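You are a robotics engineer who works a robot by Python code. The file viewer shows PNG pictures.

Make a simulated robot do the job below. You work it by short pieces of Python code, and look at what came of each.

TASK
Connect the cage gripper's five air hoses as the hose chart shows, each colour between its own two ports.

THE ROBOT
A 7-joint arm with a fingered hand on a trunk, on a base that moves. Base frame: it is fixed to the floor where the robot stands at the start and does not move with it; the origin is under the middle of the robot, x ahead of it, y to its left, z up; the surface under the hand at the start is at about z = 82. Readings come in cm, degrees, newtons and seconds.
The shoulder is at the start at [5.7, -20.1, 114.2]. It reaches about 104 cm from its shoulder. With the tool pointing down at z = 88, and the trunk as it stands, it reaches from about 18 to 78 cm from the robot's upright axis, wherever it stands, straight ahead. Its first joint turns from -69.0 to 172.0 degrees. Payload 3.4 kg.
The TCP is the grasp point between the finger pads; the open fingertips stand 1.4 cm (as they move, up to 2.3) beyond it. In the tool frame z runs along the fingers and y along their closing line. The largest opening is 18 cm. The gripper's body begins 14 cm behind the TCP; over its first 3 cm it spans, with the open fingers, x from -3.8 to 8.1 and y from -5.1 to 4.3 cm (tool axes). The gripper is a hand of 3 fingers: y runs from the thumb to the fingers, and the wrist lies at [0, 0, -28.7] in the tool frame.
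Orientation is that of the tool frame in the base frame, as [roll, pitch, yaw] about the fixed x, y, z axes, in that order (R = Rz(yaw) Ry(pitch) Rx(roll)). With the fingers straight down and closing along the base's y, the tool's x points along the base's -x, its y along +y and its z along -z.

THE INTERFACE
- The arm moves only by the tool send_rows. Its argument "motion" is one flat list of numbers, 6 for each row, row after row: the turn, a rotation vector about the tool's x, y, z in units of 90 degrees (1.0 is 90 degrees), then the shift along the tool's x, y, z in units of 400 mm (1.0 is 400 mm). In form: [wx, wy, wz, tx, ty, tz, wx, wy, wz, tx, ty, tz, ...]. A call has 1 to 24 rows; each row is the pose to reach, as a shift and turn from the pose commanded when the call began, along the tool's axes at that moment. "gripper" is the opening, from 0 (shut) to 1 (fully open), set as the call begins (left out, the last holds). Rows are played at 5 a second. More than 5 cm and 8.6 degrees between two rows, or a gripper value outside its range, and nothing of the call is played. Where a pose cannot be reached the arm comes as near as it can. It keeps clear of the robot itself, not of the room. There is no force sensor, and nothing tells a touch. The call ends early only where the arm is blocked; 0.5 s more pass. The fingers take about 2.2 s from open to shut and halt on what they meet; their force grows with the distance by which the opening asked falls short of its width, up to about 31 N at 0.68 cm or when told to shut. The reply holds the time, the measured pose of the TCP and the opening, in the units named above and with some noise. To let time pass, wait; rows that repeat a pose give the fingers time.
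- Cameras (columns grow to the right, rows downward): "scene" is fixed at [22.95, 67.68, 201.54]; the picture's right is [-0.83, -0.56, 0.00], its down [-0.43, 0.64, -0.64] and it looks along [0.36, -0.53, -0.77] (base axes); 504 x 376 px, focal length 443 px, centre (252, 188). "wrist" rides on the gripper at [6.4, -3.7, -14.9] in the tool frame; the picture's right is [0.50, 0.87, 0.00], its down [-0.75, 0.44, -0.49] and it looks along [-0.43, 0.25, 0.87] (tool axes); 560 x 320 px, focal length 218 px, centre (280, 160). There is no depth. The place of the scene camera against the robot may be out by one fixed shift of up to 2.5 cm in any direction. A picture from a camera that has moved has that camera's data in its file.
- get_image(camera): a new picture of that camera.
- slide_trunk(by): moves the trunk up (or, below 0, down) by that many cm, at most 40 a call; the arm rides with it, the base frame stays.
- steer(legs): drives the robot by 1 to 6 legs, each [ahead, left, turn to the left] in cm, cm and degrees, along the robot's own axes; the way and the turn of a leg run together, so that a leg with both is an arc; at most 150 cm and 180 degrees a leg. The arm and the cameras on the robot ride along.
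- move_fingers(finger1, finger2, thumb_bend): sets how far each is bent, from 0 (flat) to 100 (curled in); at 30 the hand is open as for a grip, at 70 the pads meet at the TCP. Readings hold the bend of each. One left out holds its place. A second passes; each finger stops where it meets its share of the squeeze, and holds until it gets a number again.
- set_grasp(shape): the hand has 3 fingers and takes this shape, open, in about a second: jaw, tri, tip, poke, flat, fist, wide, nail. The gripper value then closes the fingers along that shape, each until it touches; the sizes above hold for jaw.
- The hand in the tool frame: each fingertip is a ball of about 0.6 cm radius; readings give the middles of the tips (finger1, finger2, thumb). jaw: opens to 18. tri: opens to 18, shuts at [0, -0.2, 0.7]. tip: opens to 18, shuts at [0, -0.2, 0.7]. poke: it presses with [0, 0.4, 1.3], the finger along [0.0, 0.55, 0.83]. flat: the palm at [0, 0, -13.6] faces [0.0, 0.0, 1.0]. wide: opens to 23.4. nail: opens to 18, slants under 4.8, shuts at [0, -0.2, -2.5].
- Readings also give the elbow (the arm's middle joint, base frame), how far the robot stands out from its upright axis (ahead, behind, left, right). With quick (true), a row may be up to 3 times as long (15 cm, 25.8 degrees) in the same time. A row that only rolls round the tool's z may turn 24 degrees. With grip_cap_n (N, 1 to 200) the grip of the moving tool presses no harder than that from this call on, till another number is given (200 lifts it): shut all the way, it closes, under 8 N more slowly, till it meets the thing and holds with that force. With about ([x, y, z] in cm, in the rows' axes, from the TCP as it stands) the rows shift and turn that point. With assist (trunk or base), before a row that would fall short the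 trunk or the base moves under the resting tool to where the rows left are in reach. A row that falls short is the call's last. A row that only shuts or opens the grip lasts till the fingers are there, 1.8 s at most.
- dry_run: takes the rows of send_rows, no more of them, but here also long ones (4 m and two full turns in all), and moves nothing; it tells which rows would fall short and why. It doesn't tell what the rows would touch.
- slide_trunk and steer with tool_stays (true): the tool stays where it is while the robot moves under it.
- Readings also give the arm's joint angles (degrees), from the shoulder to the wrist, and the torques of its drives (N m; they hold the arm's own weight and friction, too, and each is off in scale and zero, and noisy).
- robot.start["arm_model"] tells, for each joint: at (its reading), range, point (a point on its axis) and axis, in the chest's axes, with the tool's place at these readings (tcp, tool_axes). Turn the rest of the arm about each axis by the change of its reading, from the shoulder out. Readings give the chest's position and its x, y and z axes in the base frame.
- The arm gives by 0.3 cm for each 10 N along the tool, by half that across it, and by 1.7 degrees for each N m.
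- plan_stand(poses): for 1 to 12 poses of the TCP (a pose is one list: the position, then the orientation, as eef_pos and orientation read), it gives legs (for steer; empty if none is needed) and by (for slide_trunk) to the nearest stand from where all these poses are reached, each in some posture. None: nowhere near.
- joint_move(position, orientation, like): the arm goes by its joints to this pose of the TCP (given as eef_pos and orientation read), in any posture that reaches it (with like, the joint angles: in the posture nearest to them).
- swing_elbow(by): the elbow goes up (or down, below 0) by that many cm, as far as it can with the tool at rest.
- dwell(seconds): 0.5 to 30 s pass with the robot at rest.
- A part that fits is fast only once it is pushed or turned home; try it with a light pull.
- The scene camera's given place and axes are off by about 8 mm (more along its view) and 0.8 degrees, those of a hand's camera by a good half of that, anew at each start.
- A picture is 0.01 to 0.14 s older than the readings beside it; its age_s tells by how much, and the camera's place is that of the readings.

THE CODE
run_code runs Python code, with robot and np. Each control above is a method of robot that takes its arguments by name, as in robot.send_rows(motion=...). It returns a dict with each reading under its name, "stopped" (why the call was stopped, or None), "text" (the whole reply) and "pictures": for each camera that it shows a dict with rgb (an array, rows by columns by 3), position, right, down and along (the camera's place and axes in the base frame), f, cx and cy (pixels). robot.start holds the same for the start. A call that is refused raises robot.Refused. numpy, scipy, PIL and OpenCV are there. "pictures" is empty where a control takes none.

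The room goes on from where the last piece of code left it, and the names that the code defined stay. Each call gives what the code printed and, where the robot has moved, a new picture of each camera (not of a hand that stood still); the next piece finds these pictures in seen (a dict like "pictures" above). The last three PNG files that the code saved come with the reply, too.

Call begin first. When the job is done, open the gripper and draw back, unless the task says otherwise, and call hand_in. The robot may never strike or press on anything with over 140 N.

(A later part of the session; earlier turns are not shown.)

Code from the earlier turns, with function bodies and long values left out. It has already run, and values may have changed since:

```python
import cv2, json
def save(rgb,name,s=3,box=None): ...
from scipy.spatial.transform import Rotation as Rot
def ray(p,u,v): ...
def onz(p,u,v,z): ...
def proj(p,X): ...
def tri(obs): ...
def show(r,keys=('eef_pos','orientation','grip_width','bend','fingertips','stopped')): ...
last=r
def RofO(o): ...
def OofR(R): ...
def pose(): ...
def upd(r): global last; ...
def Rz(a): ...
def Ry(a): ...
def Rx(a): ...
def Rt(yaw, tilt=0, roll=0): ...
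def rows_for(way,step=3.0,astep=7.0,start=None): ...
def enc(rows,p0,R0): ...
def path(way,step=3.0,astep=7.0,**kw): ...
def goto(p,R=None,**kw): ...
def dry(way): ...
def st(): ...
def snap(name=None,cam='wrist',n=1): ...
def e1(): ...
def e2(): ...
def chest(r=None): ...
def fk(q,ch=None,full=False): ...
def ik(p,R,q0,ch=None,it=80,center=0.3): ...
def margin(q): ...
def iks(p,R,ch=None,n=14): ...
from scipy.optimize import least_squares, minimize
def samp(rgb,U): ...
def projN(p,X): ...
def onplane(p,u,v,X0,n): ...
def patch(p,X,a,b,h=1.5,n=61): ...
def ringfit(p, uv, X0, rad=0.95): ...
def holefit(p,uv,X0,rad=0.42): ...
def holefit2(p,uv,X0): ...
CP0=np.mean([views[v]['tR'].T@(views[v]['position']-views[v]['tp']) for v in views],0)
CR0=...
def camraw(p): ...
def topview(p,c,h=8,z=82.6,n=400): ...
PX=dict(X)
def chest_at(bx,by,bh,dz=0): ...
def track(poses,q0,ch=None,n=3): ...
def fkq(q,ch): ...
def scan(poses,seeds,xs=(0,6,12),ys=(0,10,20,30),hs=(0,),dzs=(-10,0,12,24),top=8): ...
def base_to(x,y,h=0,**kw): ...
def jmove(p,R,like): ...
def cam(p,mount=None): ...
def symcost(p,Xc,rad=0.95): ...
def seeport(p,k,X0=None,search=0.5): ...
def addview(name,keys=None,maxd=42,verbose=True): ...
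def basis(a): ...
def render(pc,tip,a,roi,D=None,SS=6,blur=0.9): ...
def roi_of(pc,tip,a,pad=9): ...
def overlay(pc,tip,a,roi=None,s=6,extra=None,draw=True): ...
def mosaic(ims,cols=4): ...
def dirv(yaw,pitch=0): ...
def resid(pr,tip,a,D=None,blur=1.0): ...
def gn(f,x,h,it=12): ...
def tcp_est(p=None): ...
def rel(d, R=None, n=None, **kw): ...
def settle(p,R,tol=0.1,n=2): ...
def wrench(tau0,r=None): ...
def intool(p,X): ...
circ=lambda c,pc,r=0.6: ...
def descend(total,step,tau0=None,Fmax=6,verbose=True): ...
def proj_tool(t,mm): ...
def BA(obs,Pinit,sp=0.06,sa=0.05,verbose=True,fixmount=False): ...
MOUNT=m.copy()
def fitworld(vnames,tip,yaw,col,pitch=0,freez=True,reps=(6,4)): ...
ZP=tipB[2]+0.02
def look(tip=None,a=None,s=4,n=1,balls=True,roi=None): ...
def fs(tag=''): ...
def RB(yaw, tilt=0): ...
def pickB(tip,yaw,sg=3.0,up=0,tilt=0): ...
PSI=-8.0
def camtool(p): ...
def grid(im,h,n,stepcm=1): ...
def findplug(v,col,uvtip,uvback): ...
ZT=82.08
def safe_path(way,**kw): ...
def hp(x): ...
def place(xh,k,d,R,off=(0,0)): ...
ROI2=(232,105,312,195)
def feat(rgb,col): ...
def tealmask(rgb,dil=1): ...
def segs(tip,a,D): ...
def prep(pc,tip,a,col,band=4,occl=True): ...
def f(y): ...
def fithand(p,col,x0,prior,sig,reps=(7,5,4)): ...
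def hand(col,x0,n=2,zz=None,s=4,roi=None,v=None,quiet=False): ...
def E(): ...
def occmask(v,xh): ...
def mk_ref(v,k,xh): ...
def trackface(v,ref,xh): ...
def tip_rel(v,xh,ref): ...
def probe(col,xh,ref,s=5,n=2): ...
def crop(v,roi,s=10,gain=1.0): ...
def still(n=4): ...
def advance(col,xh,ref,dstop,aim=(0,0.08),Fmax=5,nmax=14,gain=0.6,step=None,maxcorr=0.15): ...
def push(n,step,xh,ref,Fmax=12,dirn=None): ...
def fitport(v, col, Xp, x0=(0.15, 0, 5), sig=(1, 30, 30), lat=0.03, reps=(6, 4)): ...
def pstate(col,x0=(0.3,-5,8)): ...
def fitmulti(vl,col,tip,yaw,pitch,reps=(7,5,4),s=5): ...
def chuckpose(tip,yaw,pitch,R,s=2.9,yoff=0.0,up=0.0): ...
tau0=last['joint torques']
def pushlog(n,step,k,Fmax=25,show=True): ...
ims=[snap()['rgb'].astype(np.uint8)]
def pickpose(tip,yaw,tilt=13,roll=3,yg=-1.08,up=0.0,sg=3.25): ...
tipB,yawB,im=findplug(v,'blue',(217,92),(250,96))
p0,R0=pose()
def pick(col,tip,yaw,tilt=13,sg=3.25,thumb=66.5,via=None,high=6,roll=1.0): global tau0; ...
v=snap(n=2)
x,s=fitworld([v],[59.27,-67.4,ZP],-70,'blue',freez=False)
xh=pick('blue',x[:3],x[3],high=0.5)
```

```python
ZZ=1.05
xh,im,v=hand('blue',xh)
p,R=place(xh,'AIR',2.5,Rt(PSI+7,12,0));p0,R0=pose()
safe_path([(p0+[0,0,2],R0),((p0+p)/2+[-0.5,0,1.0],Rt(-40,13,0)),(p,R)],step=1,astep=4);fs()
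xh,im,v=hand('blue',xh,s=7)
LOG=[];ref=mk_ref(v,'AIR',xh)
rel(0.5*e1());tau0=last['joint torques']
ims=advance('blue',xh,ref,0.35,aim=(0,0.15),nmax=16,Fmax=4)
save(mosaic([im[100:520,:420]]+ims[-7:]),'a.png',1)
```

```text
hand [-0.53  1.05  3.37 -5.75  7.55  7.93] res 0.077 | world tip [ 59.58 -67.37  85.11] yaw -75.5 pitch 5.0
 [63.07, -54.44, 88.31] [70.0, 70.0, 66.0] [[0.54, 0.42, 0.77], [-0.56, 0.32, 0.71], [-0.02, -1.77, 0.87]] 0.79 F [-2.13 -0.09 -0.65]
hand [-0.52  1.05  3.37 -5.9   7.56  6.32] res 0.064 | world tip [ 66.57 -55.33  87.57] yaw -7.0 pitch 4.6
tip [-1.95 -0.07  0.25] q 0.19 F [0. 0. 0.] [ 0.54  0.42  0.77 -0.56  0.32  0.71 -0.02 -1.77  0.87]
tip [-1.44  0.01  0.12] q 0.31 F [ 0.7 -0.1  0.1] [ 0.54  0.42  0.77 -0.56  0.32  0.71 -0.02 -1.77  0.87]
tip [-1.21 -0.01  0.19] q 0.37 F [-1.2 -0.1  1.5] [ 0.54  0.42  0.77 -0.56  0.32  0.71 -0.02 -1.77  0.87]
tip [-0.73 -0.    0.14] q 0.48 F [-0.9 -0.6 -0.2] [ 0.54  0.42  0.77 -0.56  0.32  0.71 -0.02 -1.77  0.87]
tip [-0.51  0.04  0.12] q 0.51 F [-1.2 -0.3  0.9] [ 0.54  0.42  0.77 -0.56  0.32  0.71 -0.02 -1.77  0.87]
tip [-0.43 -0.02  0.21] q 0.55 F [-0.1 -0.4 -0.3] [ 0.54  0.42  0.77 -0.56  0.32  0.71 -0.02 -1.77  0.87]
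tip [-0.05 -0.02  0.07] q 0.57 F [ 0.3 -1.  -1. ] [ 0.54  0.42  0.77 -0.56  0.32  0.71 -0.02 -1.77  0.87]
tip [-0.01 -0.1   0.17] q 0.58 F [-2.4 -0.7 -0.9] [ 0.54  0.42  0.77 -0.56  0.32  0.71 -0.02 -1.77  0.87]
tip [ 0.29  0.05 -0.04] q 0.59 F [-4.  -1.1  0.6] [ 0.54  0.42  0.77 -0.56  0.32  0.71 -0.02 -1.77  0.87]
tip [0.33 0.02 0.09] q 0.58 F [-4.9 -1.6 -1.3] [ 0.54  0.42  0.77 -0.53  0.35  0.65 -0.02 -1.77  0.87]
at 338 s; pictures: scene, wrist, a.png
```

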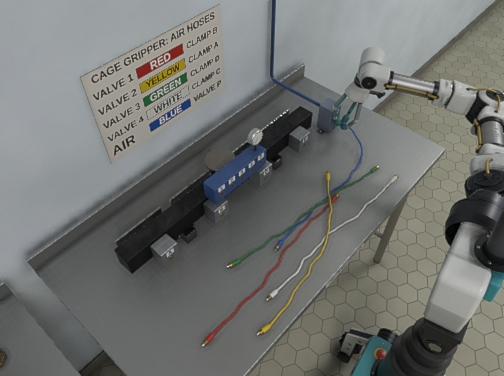

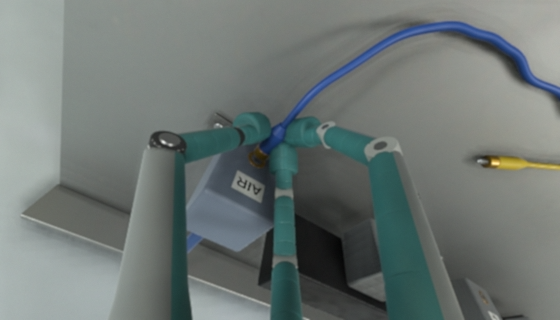

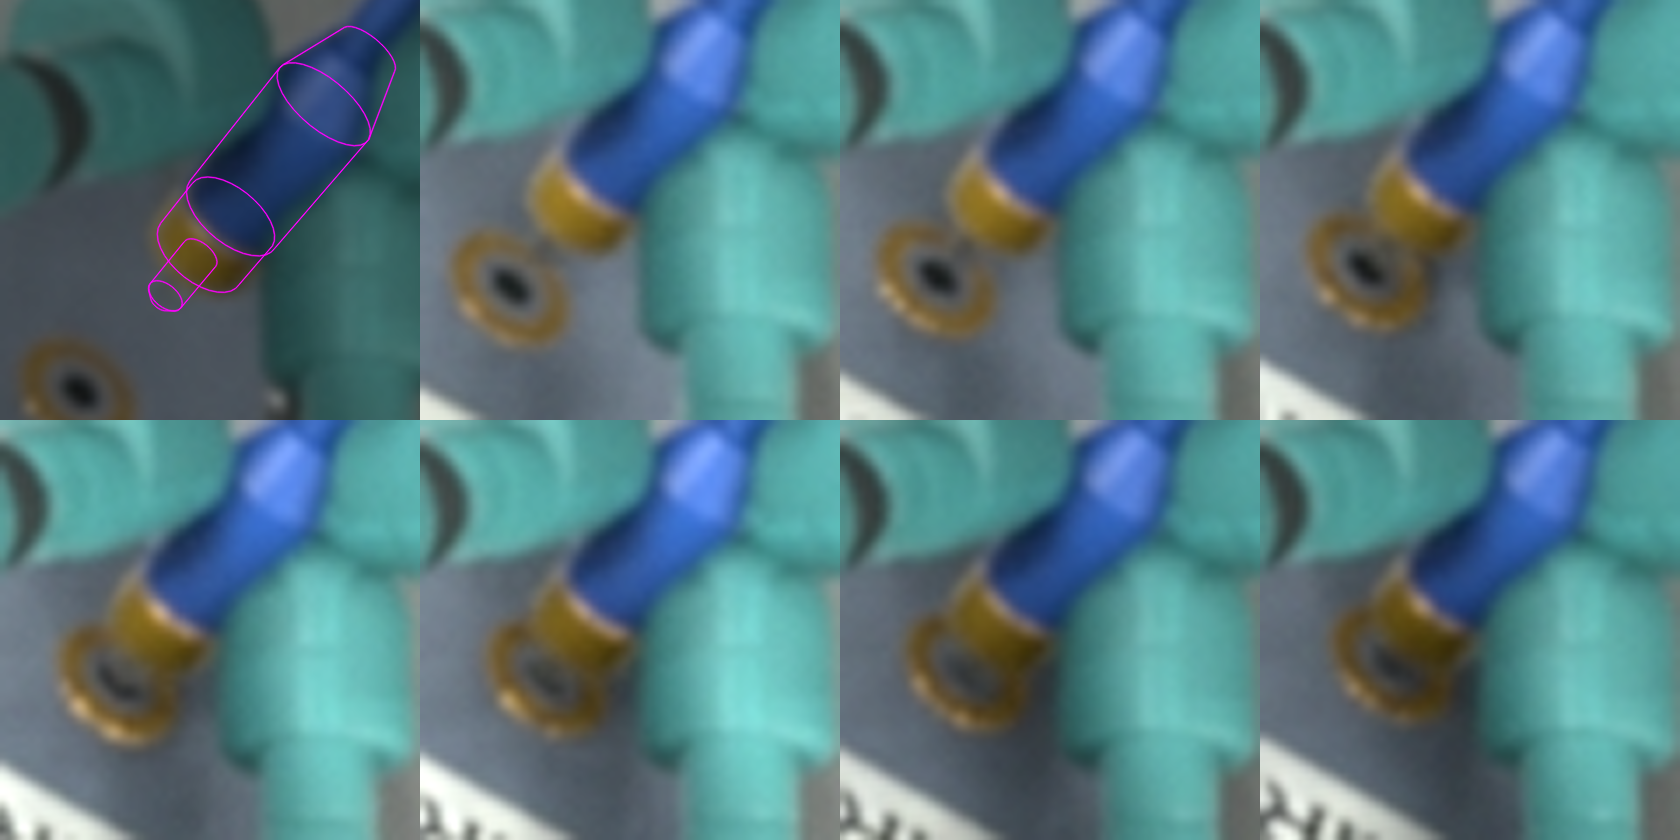

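```python
ims=[]
x,im=pstate('blue',(0.2,0,3));ims.append(im)
for i in range(4):
    rel(0.1*e1());x,im=pstate('blue',(0.2,0,3));ims.append(im)
    if (E()@wrench(tau0))[0]<-8 or abs(last['fingertips'][0][1]-0.4)>0.3: break
save(mosaic(ims,5),'a.png',1)
```

```text
depth 0.22 yaw 0.8 pitch 2.4 F [-4.9 -1.6 -1.3] [ 0.54  0.42  0.77 -0.53  0.35  0.65 -0.02 -1.77  0.87] tcp [-3.39  0.36  0.97]
depth 0.26 yaw 2.6 pitch 4.6 F [-5.9 -1.8 -1.4] [ 0.7   0.43  0.82 -0.53  0.35  0.65 -0.02 -1.77  0.87] tcp [-3.34  0.29  0.97]
depth 0.26 yaw 3.0 pitch 0.2 F [-7.  -1.5 -1.2] [ 0.7   0.43  0.82 -0.53  0.35  0.65 -0.02 -1.77  0.87] tcp [-3.22  0.42  0.86]
depth 0.28 yaw 4.6 pitch -0.3 F [-7.6 -1.4 -1. ] [ 0.7   0.43  0.82 -0.34  0.27  0.71 -0.02 -1.77  0.87] tcp [-2.99  0.37  0.88]
depth 0.25 yaw 4.3 pitch -3.1 F [-8.2 -1.5 -1.6] [ 0.73  0.41  0.83 -0.34  0.27  0.71 -0.02 -1.77  0.87] tcp [-2.9   0.46  0.79]
at 340 s; pictures: scene, wrist, a.png
```

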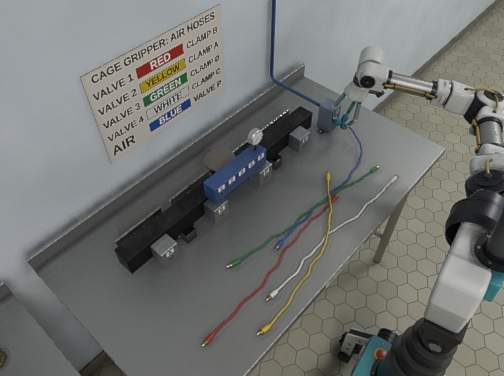

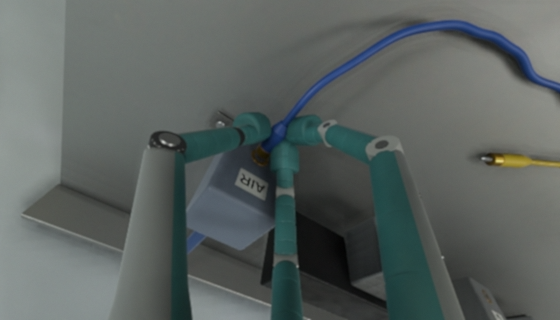

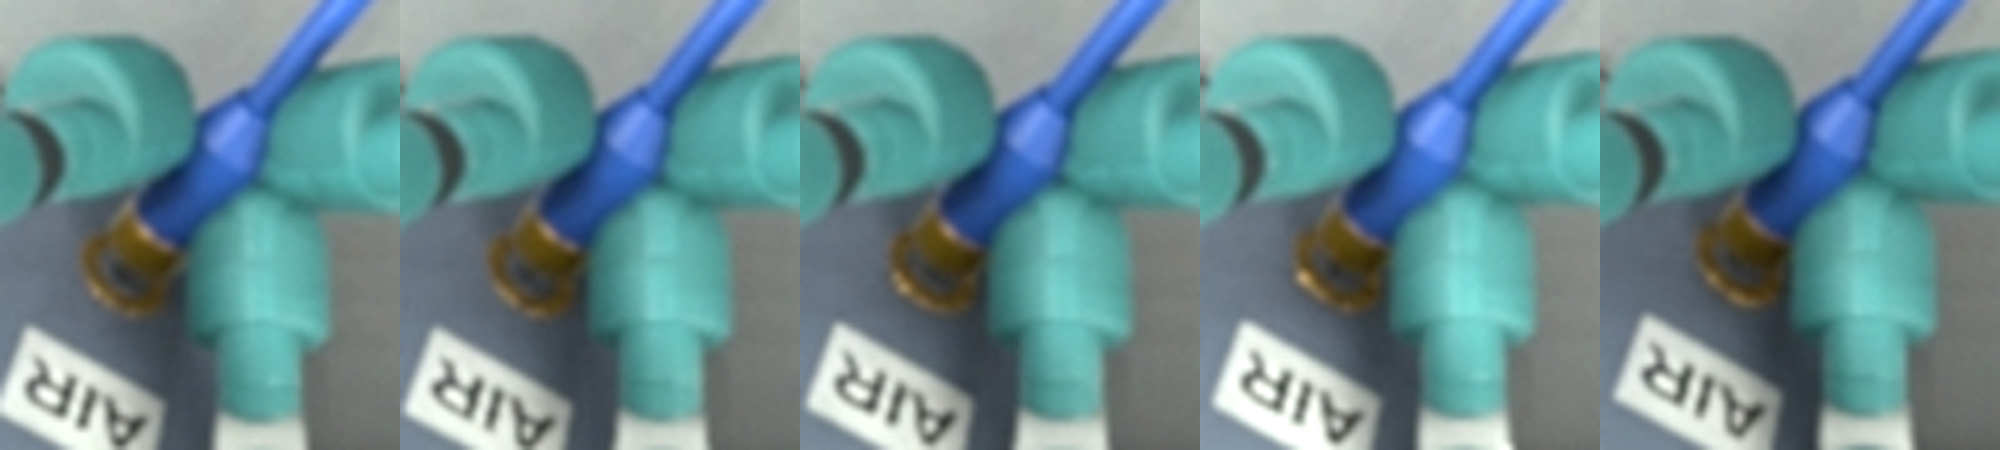

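```python
rel(-0.55*e1(),step=0.2);x,im=pstate('blue',(0.2,0,3));ims=[im]
upd(robot.move_fingers(thumb_bend=63));ims.append(crop(snap(),ROI2,5,1.8))
upd(robot.move_fingers(thumb_bend=59,finger1=66,finger2=68));ims.append(crop(snap(),ROI2,5,1.8))
rel(E().T@np.array([-0.8,0.1,1.5]),step=0.5);ims.append(crop(snap(),ROI2,5,1.8))
save(mosaic(ims,5),'a.png',1)
```

```text
depth 0.25 yaw 1.9 pitch -1.7 F [ 3.1 -0.9 -1.5] [ 0.71  0.4   0.81 -0.52  0.29  0.7  -0.02 -1.77  0.87] tcp [-3.18  0.45  1.  ]
at 344 s; pictures: scene, wrist, a.png
```

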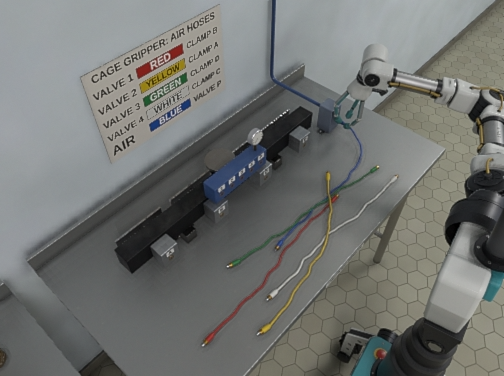

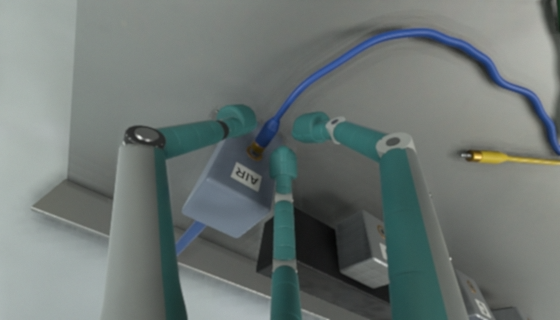

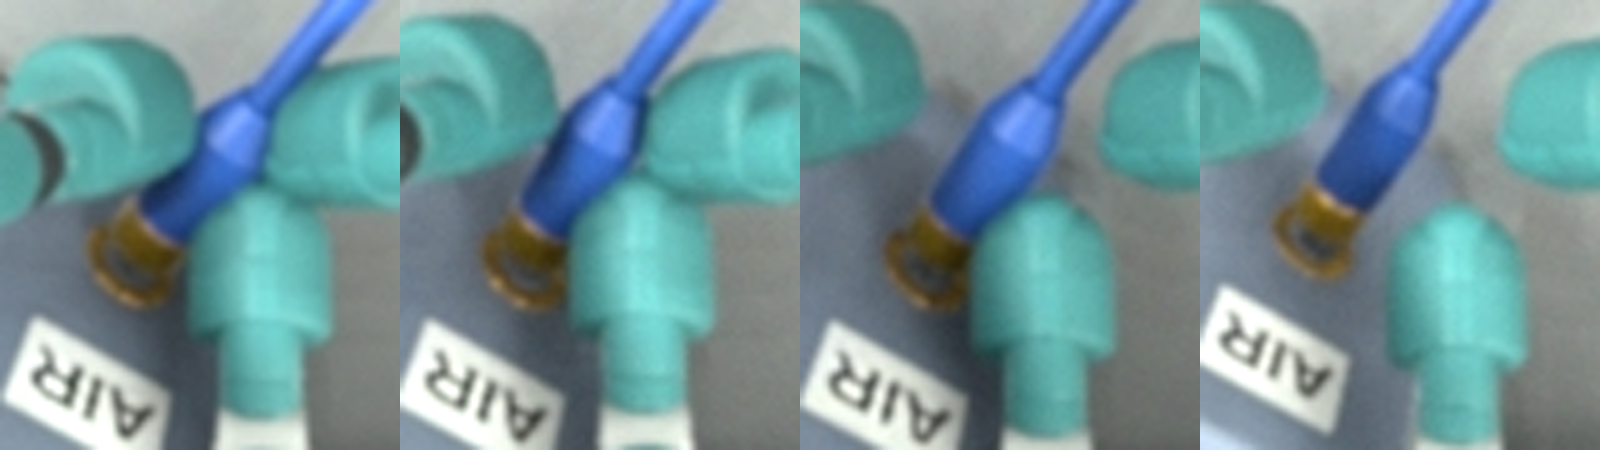

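```python
def survey(k,col,guess=(0.25,0,3),plan=None):
    hv=[]
    for dp,R in plan or [((-6,0,3.5),Rt(PSI,30)),((-4.5,-3,4),Rt(PSI+40,30))]:
        safe_path([(PX[k]+E().T@np.array(dp),R)],step=1.5)
        hv.append(snap(n=3))
    x,ims=fitmulti(hv,col,PX[k]+e1()*guess[0],PSI+guess[1],guess[2],s=6)
    print('tip in port axes',E()@(x[:3]-PX[k]),'yaw rel %.1f pitch %.1f'%(x[3]-PSI,x[4]))
    return x,ims,hv
rel([-1,0,1.5])
upd(robot.send_rows(motion=[0]*6,gripper=0.3))
hang,ims,hv=survey('AIR','blue')
save(mosaic(ims),'a.png',1.3)
```

```text
tip in port axes [ 0.29 -0.15  0.06] yaw rel 3.3 pitch 7.3
at 349 s; pictures: scene, wrist, a.png
```

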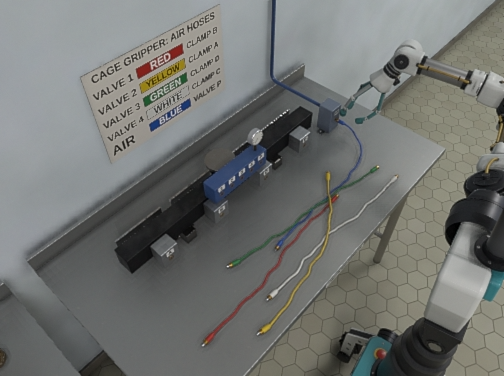

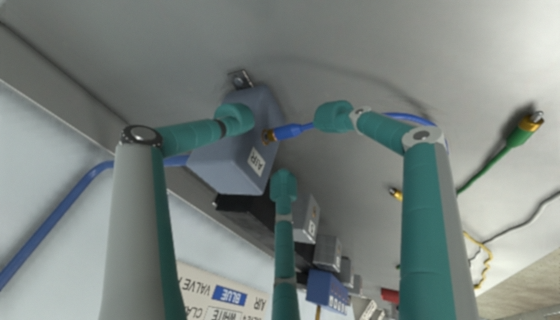

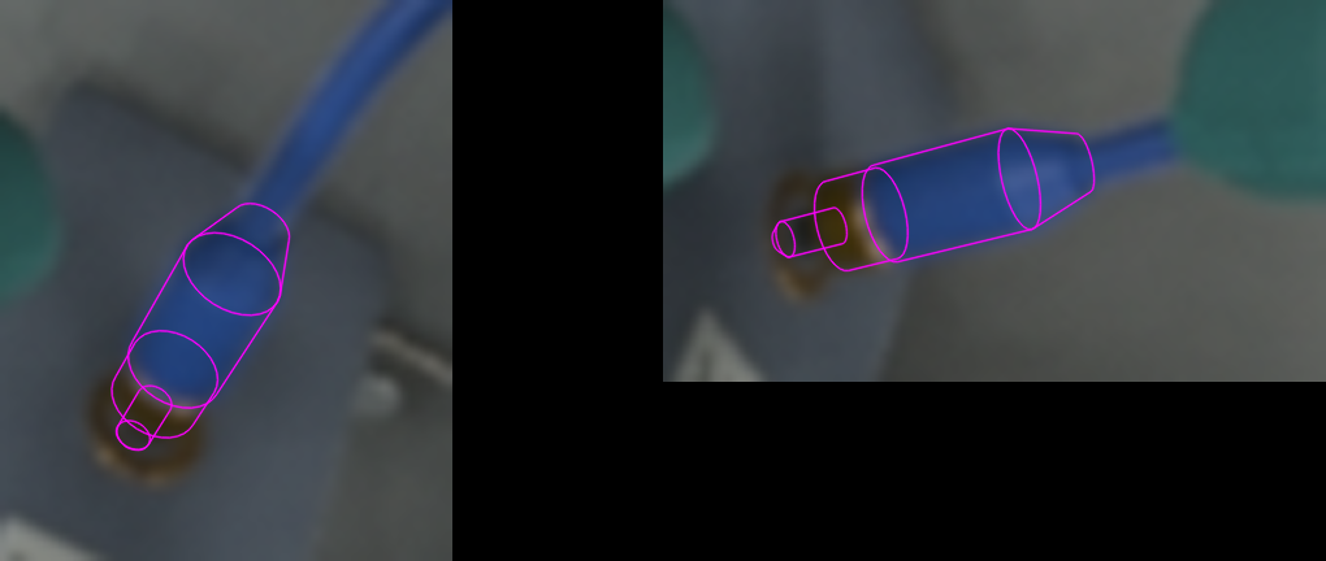

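```python
def cage(k,hang,tilt=62,s=3.7,g=0.19,cap=9,gclose=0.035,yaw=None):
    global tau0
    R=Rt(PSI if yaw is None else yaw,tilt)
    upd(robot.send_rows(motion=[0]*6,gripper=g))
    p,_=chuckpose(hang[:3],hang[3],hang[4],R,s=s,yoff=-0.5,up=4.0)
    safe_path([(p+[-1,0,1.5],Rt(PSI+5,tilt-12)),(p,R)],step=1.5);settle(p,R,n=1)
    ims=[look(hang[:3],dirv(*hang[3:5]),s=3)]
    p,_=chuckpose(hang[:3],hang[3],hang[4],R,s=s,yoff=-0.5,up=1.2);goto(p,R,step=0.7);settle(p,R,n=1)
    p,_=chuckpose(hang[:3],hang[3],hang[4],R,s=s,yoff=-0.08,up=0);goto(p,R,step=0.5);print(settle(p,R,tol=0.07,n=3));ims.append(look(hang[:3],dirv(*hang[3:5]),s=3))
    tau0=last['joint torques']
    upd(robot.send_rows(motion=[0]*18,gripper=gclose,grip_cap_n=cap));upd(robot.dwell(seconds=1.0));fs();ims.append(look(hang[:3],dirv(*hang[3:5]),s=3))
    return ims
ims=cage('AIR',hang);st()
save(mosaic(ims),'a.png',1.3)
```

```text
[-0.12 -0.02 -0.22]
 [64.89, -55.24, 87.33] [69.0, 67.0, 66.0] [[0.68, 0.44, 0.57], [-1.06, 0.83, 0.72], [0.0, -1.2, 0.64]] 1.52 F [-0.78  0.64  2.33]
pos [64.89, -55.24, 87.33] ori [-179.9, 62.1, 172.4] w 1.52 q [98.7, 103.9, -127.0, 115.0, -17.1, -21.0, 11.7] base [8.24, 0.97, -0.1] trunk [-27.1, 27.2]
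at 361 s; pictures: scene, wrist, a.png
```

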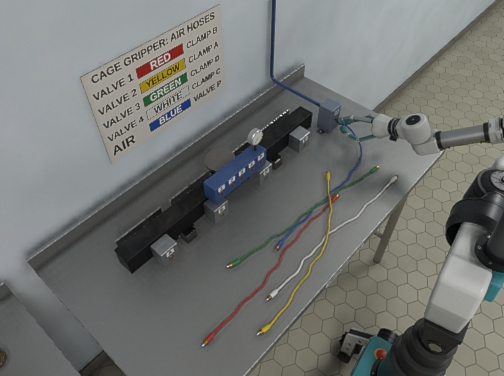

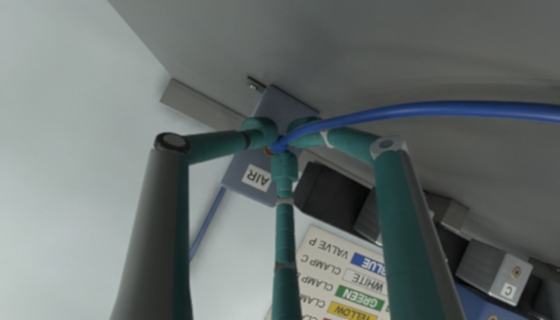

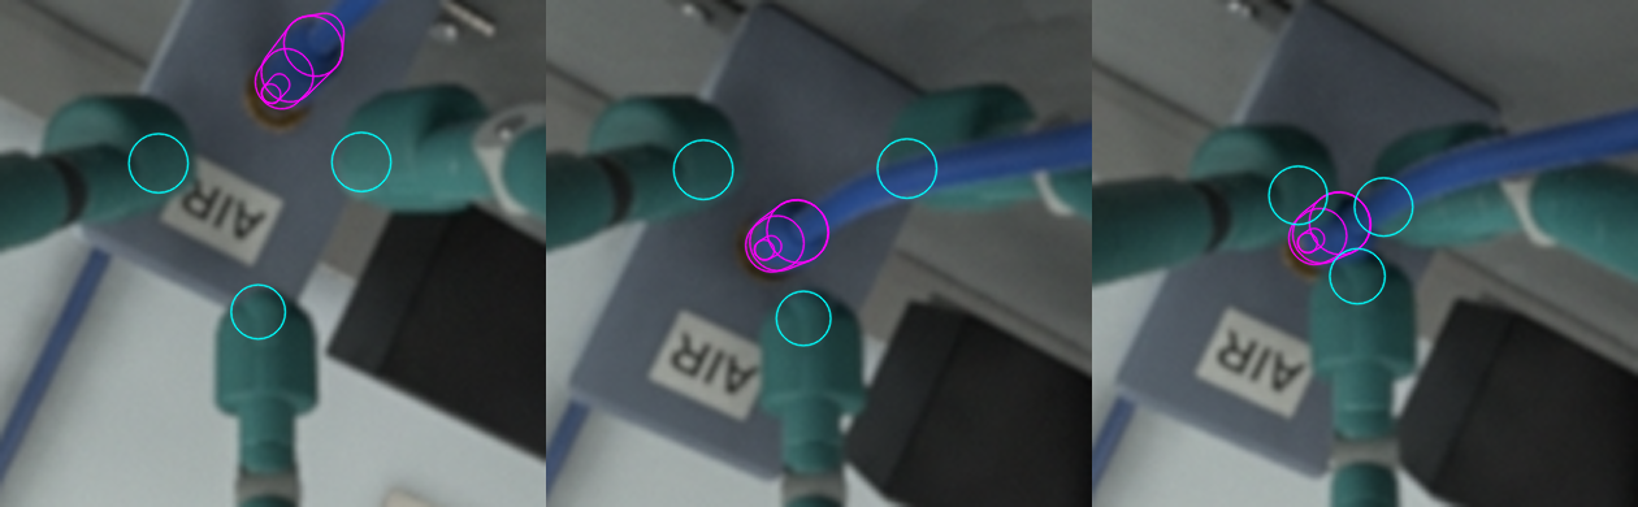

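```python
def plugpt():
    # centre of the circle through the three tips, seen along the port axis
    v=snap();pe,Re=tcp_est(v);T=np.array([E()@(pe+Re@np.array(t)) for t in last['fingertips']])
    A=2*(T[1:,1:]-T[0,1:]);b=(T[1:,1:]**2).sum(1)-(T[0,1:]**2).sum();c=np.linalg.solve(A,b)
    return v,np.r_[T[:,0].mean(),c],np.linalg.norm(T[0,1:]-c)
def pushlog(n,step,k,Fmax=25,dev=0.55):
    ims=[];t0=np.array(last['fingertips']);Fp=0
    for i in range(n):
        rel(step*e1());v,c,rad=plugpt();F=E()@wrench(tau0);c=c-E()@PX[k]
        print('centre',c,'r %.2f'%rad,'F',F.round(1),np.array(last['fingertips']).ravel());ims.append(crop(v,ROI2,4,1.6))
        if abs(F[0])>Fmax or np.abs(np.array(last['fingertips'])-t0).max()>dev: break
    return ims
v,c,rad=plugpt();print(c-E()@PX['AIR'],rad)
rel(E().T@np.array([0.05,0.2,0.4]),step=0.2)
v,c,rad=plugpt();print(c-E()@PX['AIR'],rad,E()@wrench(tau0))
ims=pushlog(6,0.15,'AIR',Fmax=16)
save(mosaic(ims,5),'a.png',1)
```

```text
[-3.48 -0.41 -0.12] 1.1133591110961314
[-3.61 -0.46  0.19] 1.062838066668524 [-1.74 -0.94 -0.12]
centre [-3.45 -0.34  0.18] r 1.07 F [-4.5 -1.3 -0.3] [ 0.67  0.41  0.64 -1.16  0.61  0.74 -0.02 -1.26  0.55]
centre [-3.45 -0.38  0.15] r 1.06 F [-8.4 -0.6  0.7] [ 0.67  0.41  0.64 -1.06  0.6   0.63 -0.02 -1.26  0.55]
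centre [-3.35 -0.34  0.14] r 1.05 F [-9.6 -0.6  0.6] [ 0.68  0.29  0.62 -1.06  0.6   0.63 -0.02 -1.26  0.55]
centre [-3.34 -0.34  0.14] r 1.05 F [-10.4  -0.5   1.1] [ 0.68  0.29  0.62 -1.06  0.6   0.63 -0.02 -1.26  0.55]
centre [-3.31 -0.35  0.27] r 1.05 F [-12.1  -0.3   1. ] [ 0.68  0.29  0.62 -1.06  0.6   0.63 -0.02 -1.26  0.55]
centre [-3.29 -0.42  0.24] r 1.05 F [-13.9   0.1   0. ] [ 0.68  0.29  0.62 -1.06  0.6   0.63 -0.02 -1.26  0.55]
at 365 s; pictures: scene, wrist, a.png
```

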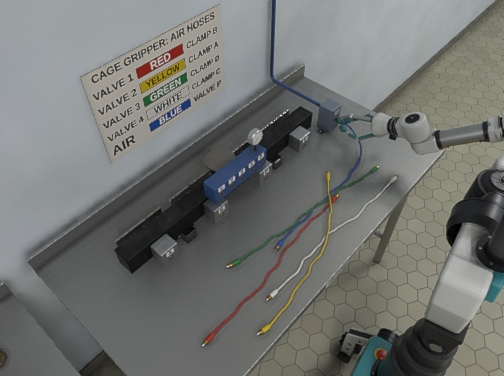

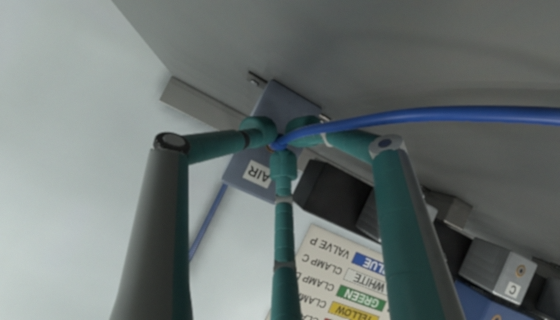

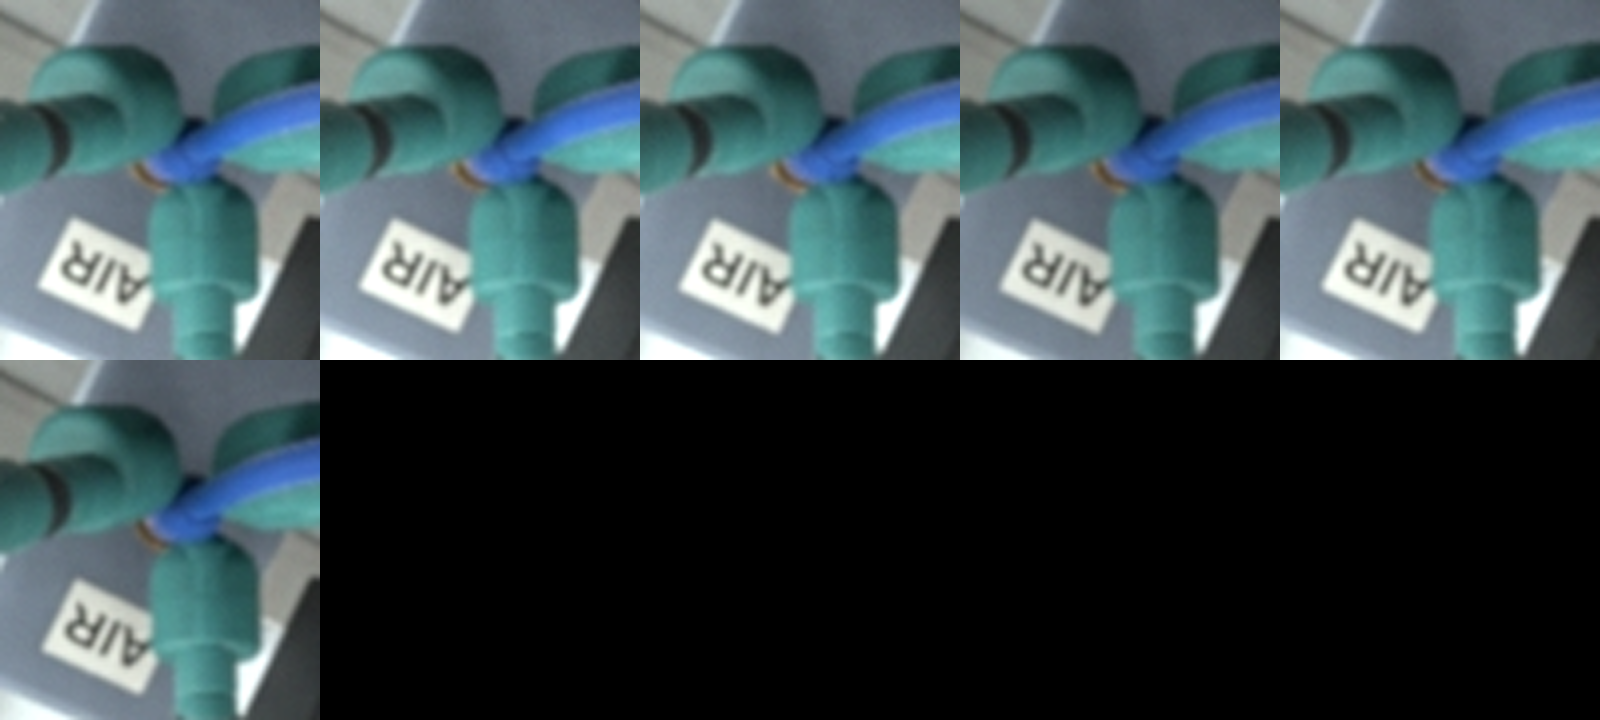

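```python
rel(E().T@np.array([0.0,0.25,-0.05]),step=0.2)
v,c,rad=plugpt();print(c-E()@PX['AIR'],rad,E()@wrench(tau0))
ims=pushlog(8,0.15,'AIR',Fmax=24)
save(mosaic(ims,5),'a.png',1)
```

```text
[-3.01 -0.25  0.09] 1.0361409191145001 [-10.77  -0.86   0.96]
centre [-2.83 -0.19  0.09] r 1.04 F [-11.9  -1.    1.1] [ 0.68  0.37  0.51 -1.15  0.49  0.63 -0.02 -1.26  0.55]
centre [-2.8  -0.19  0.1 ] r 1.04 F [-13.4  -0.5   1.4] [ 0.68  0.37  0.51 -1.15  0.49  0.63 -0.02 -1.26  0.55]
centre [-2.78 -0.19  0.12] r 1.04 F [-14.7  -0.6   1.2] [ 0.68  0.37  0.51 -1.15  0.49  0.63 -0.02 -1.26  0.55]
centre [-2.76 -0.05  0.22] r 1.04 F [-17.8   0.8   1.9] [ 0.76  0.33  0.5  -1.03  0.55  0.6  -0.02 -1.26  0.55]
centre [-2.74 -0.17  0.22] r 1.04 F [-18.5   0.6   1.5] [ 0.76  0.33  0.5  -1.03  0.55  0.6  -0.02 -1.26  0.55]
centre [-2.61 -0.25  0.13] r 1.05 F [-19.7   0.2   2.3] [ 0.76  0.33  0.5  -0.9   0.46  0.43 -0.02 -1.38  0.6 ]
centre [-2.55 -0.15  0.  ] r 1.06 F [-19.9   0.3   2. ] [ 0.82  0.49  0.64 -0.74  0.53  0.48  0.06 -1.32  0.57]
centre [-2.1  -0.15 -0.02] r 1.09 F [-15.2   0.5   1.6] [ 0.82  0.49  0.64 -0.61  0.72  0.52  0.06 -1.32  0.57]
at 370 s; pictures: scene, wrist, a.png
```

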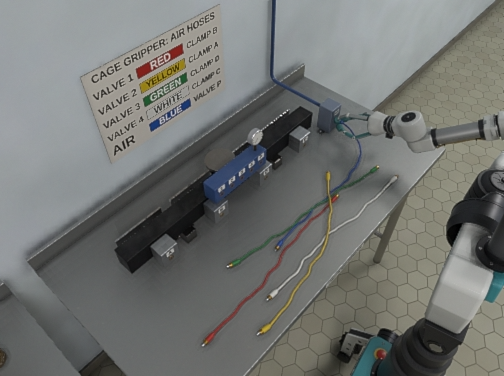

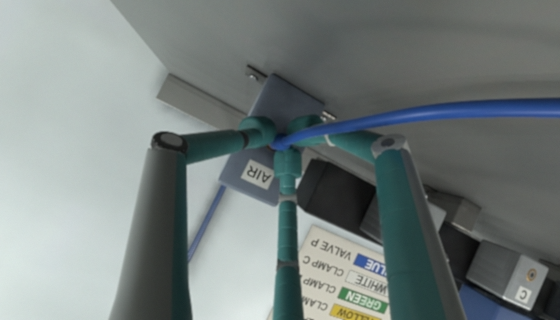

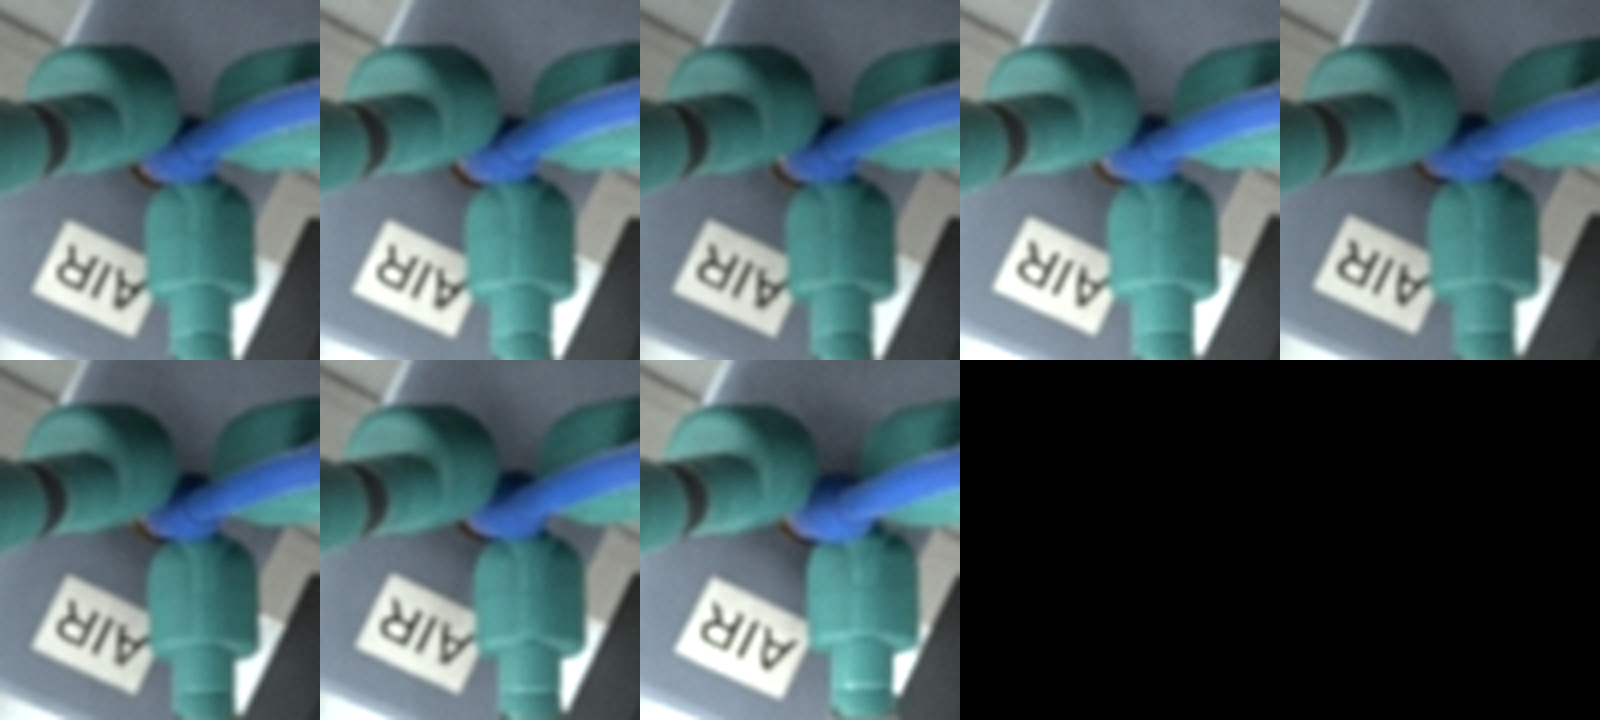

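```python
rel(-0.6*e1(),step=0.2)
ims=pushlog(6,-0.15,'AIR',Fmax=7)
```

```text
centre [-2.28 -0.1   0.  ] r 1.08 F [-0.6  1.5 -1.3] [ 0.84  0.39  0.62 -0.85  0.57  0.61  0.02 -1.37  0.61]
centre [-2.27 -0.14  0.01] r 1.10 F [ 4.   0.4 -0.2] [ 0.84  0.39  0.62 -0.88  0.59  0.58  0.02 -1.37  0.61]
centre [-2.29 -0.16  0.11] r 1.08 F [ 6.8  0.6 -0.1] [ 0.71  0.38  0.56 -0.88  0.59  0.58  0.02 -1.37  0.61]
centre [-2.39 -0.16  0.21] r 1.08 F [ 8.5  1.2 -0.2] [ 0.71  0.38  0.56 -0.88  0.59  0.58  0.02 -1.37  0.61]
at 374 s; pictures: scene, wrist
```

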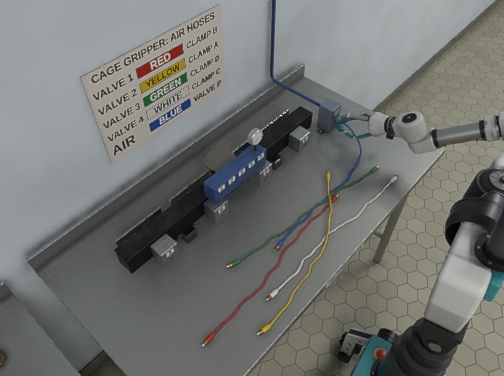

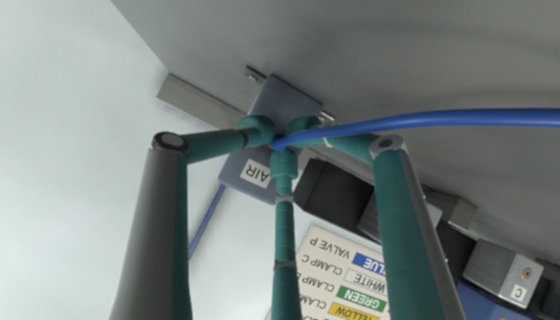

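```python
def release():
    upd(robot.send_rows(motion=[0]*12,gripper=0.19))
    rel(E().T@np.array([-0.5,0.4,0]),step=0.5)
    rel(E().T@np.array([-1.0,0,4.0]),step=0.8)
rel(0.35*e1(),step=0.2)
release();im0=snap()['rgb'].astype(np.uint8)
hang,ims,hv=survey('AIR','blue',(0.9,0,0),plan=[((-6,0,3.5),Rt(PSI,30)),((-4.0,-3,4),Rt(PSI+50,25))])
uv=projN(cam(hv[1]),PX['AIR']-1.5*e1()).astype(int)
save(mosaic(ims+[crop(hv[1],(uv[0]-35,uv[1]-30,uv[0]+35,uv[1]+30),8,1.5)]),'a.png',1.0)
```

```text
tip in port axes [ 0.78 -0.01  0.11] yaw rel 1.8 pitch 2.7
at 383 s; pictures: scene, wrist, a.png
```

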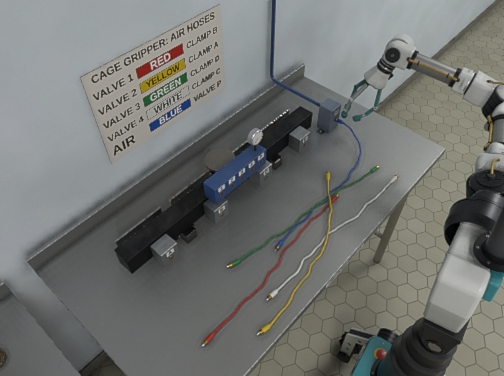

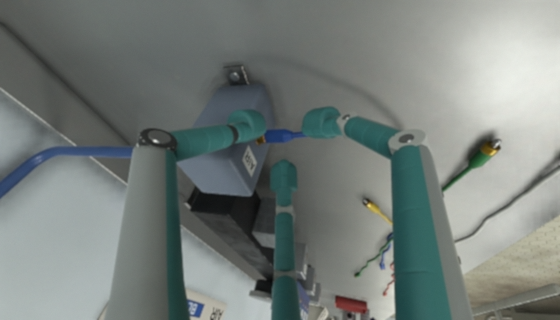

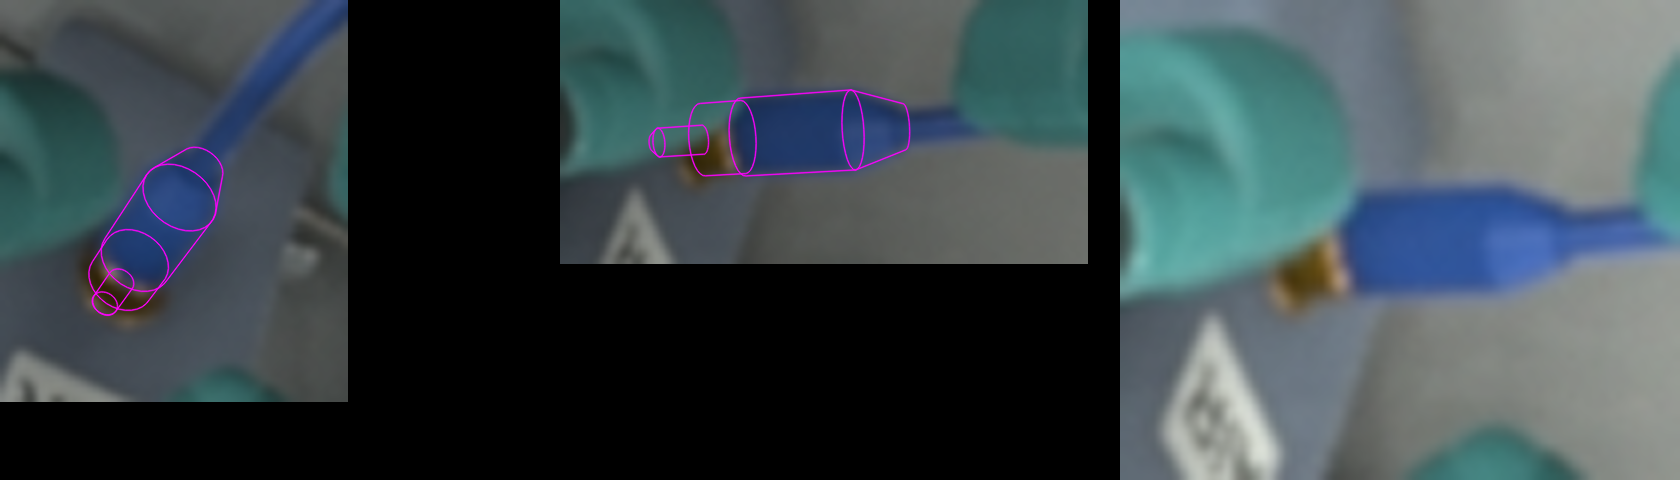

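```python
def cam_pose_for(cpos,R): return np.array(cpos)-R@(CP0+CR0@MOUNT[:3]),R
upd(robot.send_rows(motion=[0]*6,gripper=0.4))
R=Rt(PSI+65,40)
p,R=cam_pose_for(PX['AIR']+E().T@np.array([-0.8,-14,17]),R);print(E()@(p-PX['AIR']))
p0,R0=pose()
safe_path([(p0+[0,0,7],R0),(p,R)],step=1.5)
v=snap(n=5);pc=cam(v)
im=np.clip(patch(pc,PX['AIR']-1.5*e1(),e1(),np.cross(e1(),(PX['AIR']-pc['position'])/np.linalg.norm(PX['AIR']-pc['position'])),3,600)*1.5,0,255).astype(np.uint8).copy()
cv2.line(im,(450,0),(450,150),(255,0,0),1)
save(im,'a.png',1)
```

```text
[2.02 0.98 9.22]
at 386 s; pictures: scene, wrist, a.png
```

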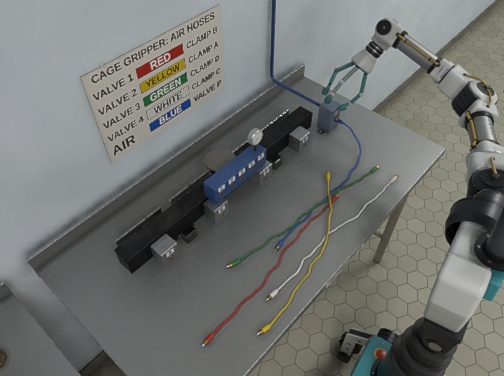

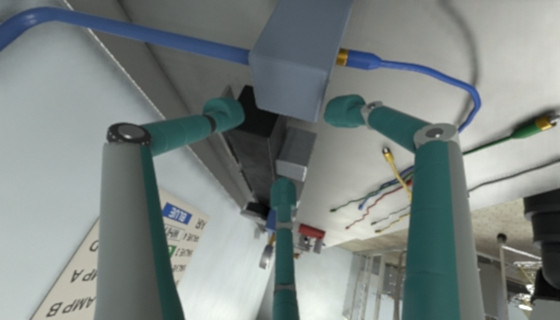

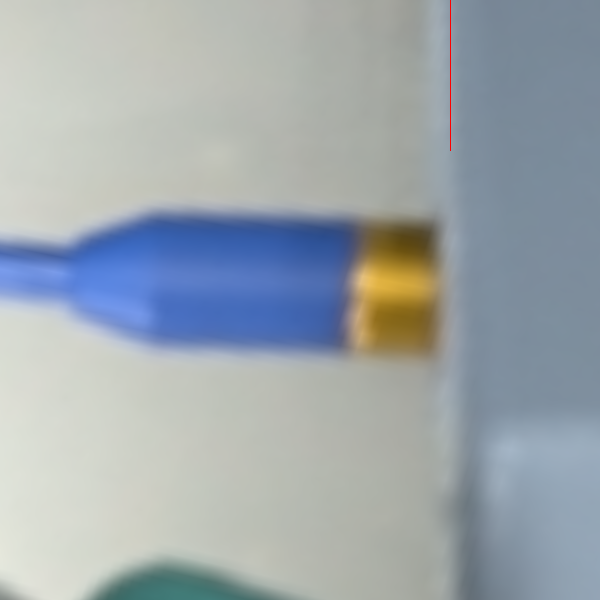

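```python
ims=[]
for i in range(2):
    rel(-2.0*e1()+[0,0,-0.5])
    v=snap(n=6);pc=cam(v);print(E()@(pc['position']-PX['AIR']))
    im=np.clip(patch(pc,PX['AIR']-1.0*e1(),e1(),np.cross(e1(),(PX['AIR']-pc['position'])/np.linalg.norm(PX['AIR']-pc['position'])),2,600)*1.5,0,255).astype(np.uint8).copy()
    cv2.line(im,(450,0),(450,100),(255,0,0),1);ims.append(im)
    x,_=fitmulti([v]+hv,'blue',PX['AIR']+e1()*0.8,PSI,0);print(E()@(x[:3]-PX['AIR']),x[3:])
save(mosaic(ims),'a.png',1)
```

```text
[ -2.78 -13.73  16.67]
[0.83 0.02 0.1 ] [-6.76  3.36]
[ -4.92 -13.69  16.13]
[ 0.76 -0.05  0.16] [-7.03  3.54]
at 389 s; pictures: scene, wrist, a.png
```

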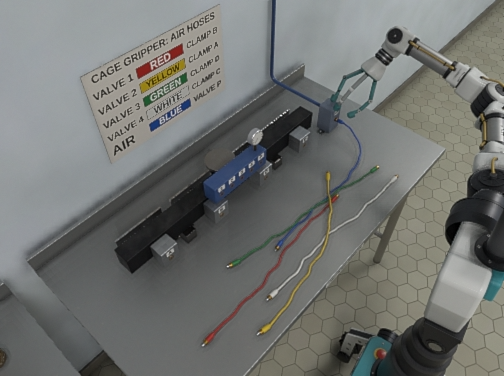

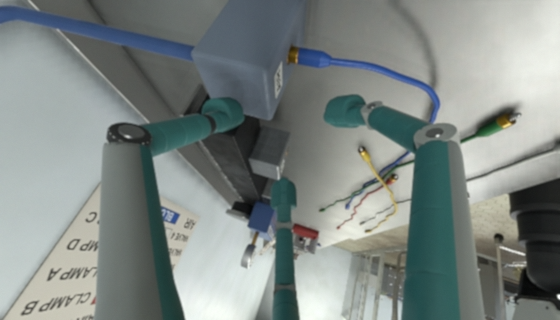

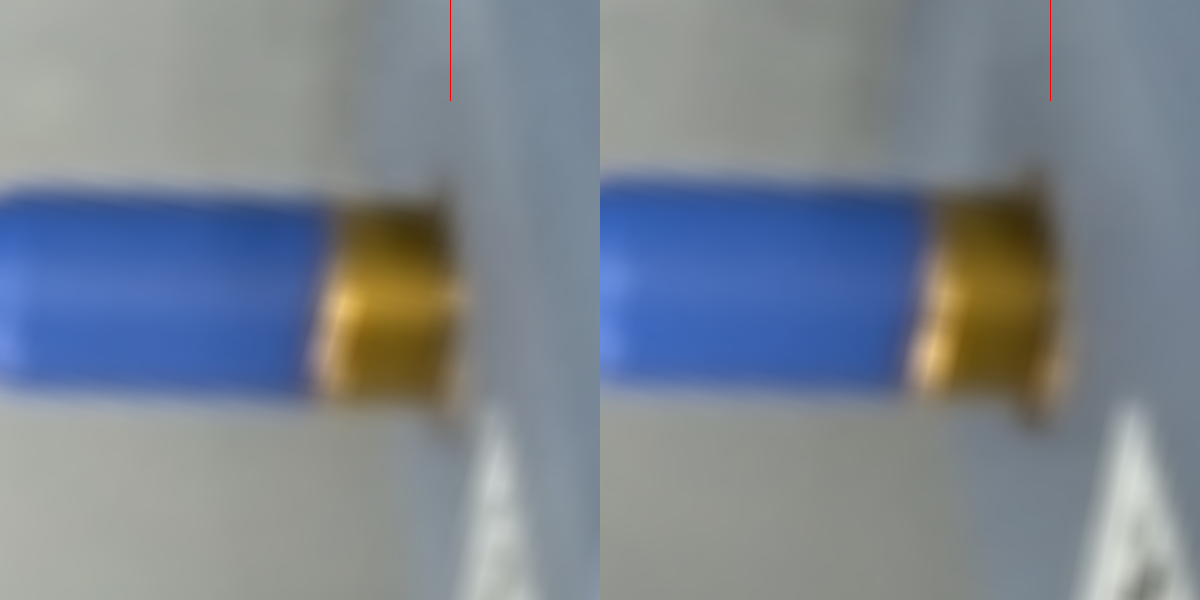

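```python
p0,R0=pose()
safe_path([(p0+[-4,0,8],R0),([52,-52,112],Rt(0,10))],step=2.5)
S0=robot.start['pictures']['scene']
known=[(PX['AIR'],(1008,355)),(PX['D'],(912,434)),([80.2,25.0,87.45],(513,773)),([77.2,4.2,87.45],(664,643)),(PX['1'],(667,581)),(PX['2'],(698,556)),([56.35,-37.09,82.68],(1022,517))]
def scam(x,p):
    q=dict(p);R=np.array([p['right'],p['down'],p['along']]).T@Rot.from_rotvec(np.radians(x[3:6])).as_matrix()
    q['position']=np.array(p['position'])+x[:3];q['right'],q['down'],q['along']=R.T;return q
o=least_squares(lambda x:np.r_[np.concatenate([projN(scam(x,S0),np.array(X_,float))-np.array(uv)/3 for X_,uv in known])/0.5,x[:3]/2,x[3:]/0.8],np.zeros(6));SX=o.x;print(SX,o.fun[:14].reshape(-1,2).T/2)
def top(n=4,z=82.5,save_as='a.png',box=(30,92,-70,50),s=13):
    sc=scam(SX,snap(cam='scene',n=n))
    xs=box[1]-(np.arange((box[1]-box[0])*s)+.5)/s;ys=box[3]-(np.arange((box[3]-box[2])*s)+.5)/s
    Y,X_=np.meshgrid(ys,xs);U=projN(sc,np.stack([X_,Y,np.full_like(X_,z)],-1))
    im=cv2.remap(np.clip(sc['rgb']*1.3,0,255).astype(np.uint8),(U[...,0]-.5).astype(np.float32),(U[...,1]-.5).astype(np.float32),cv2.INTER_CUBIC)
    for x in range(box[0],box[1],10):
        cv2.putText(im,str(x),(2,int((box[1]-x)*s)),0,0.5,(0,255,255),1)
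        for y in range(box[2],box[3]+1,10): cv2.drawMarker(im,(int((box[3]-y)*s),int((box[1]-x)*s)),(0,255,255),cv2.MARKER_CROSS,7)
    for y in range(box[2],box[3],10): cv2.putText(im,str(y),(int((box[3]-y)*s)-12,14),0,0.5,(0,255,255),1)
    save(im,save_as,1)
def T2W(u,v,box=(30,92,-70,50),s=13): return np.array([box[1]-v/s,box[3]-u/s,ZP])
top()
```

```text
[ 1.43 -1.51 -1.97 -0.55  0.12 -0.56] [[-0.5   0.64 -0.38  0.83 -0.07 -0.46 -0.03]
 [ 0.38  0.18 -0.25 -0.    0.14  0.26 -0.7 ]]
at 393 s; pictures: scene, wrist, a.png
```

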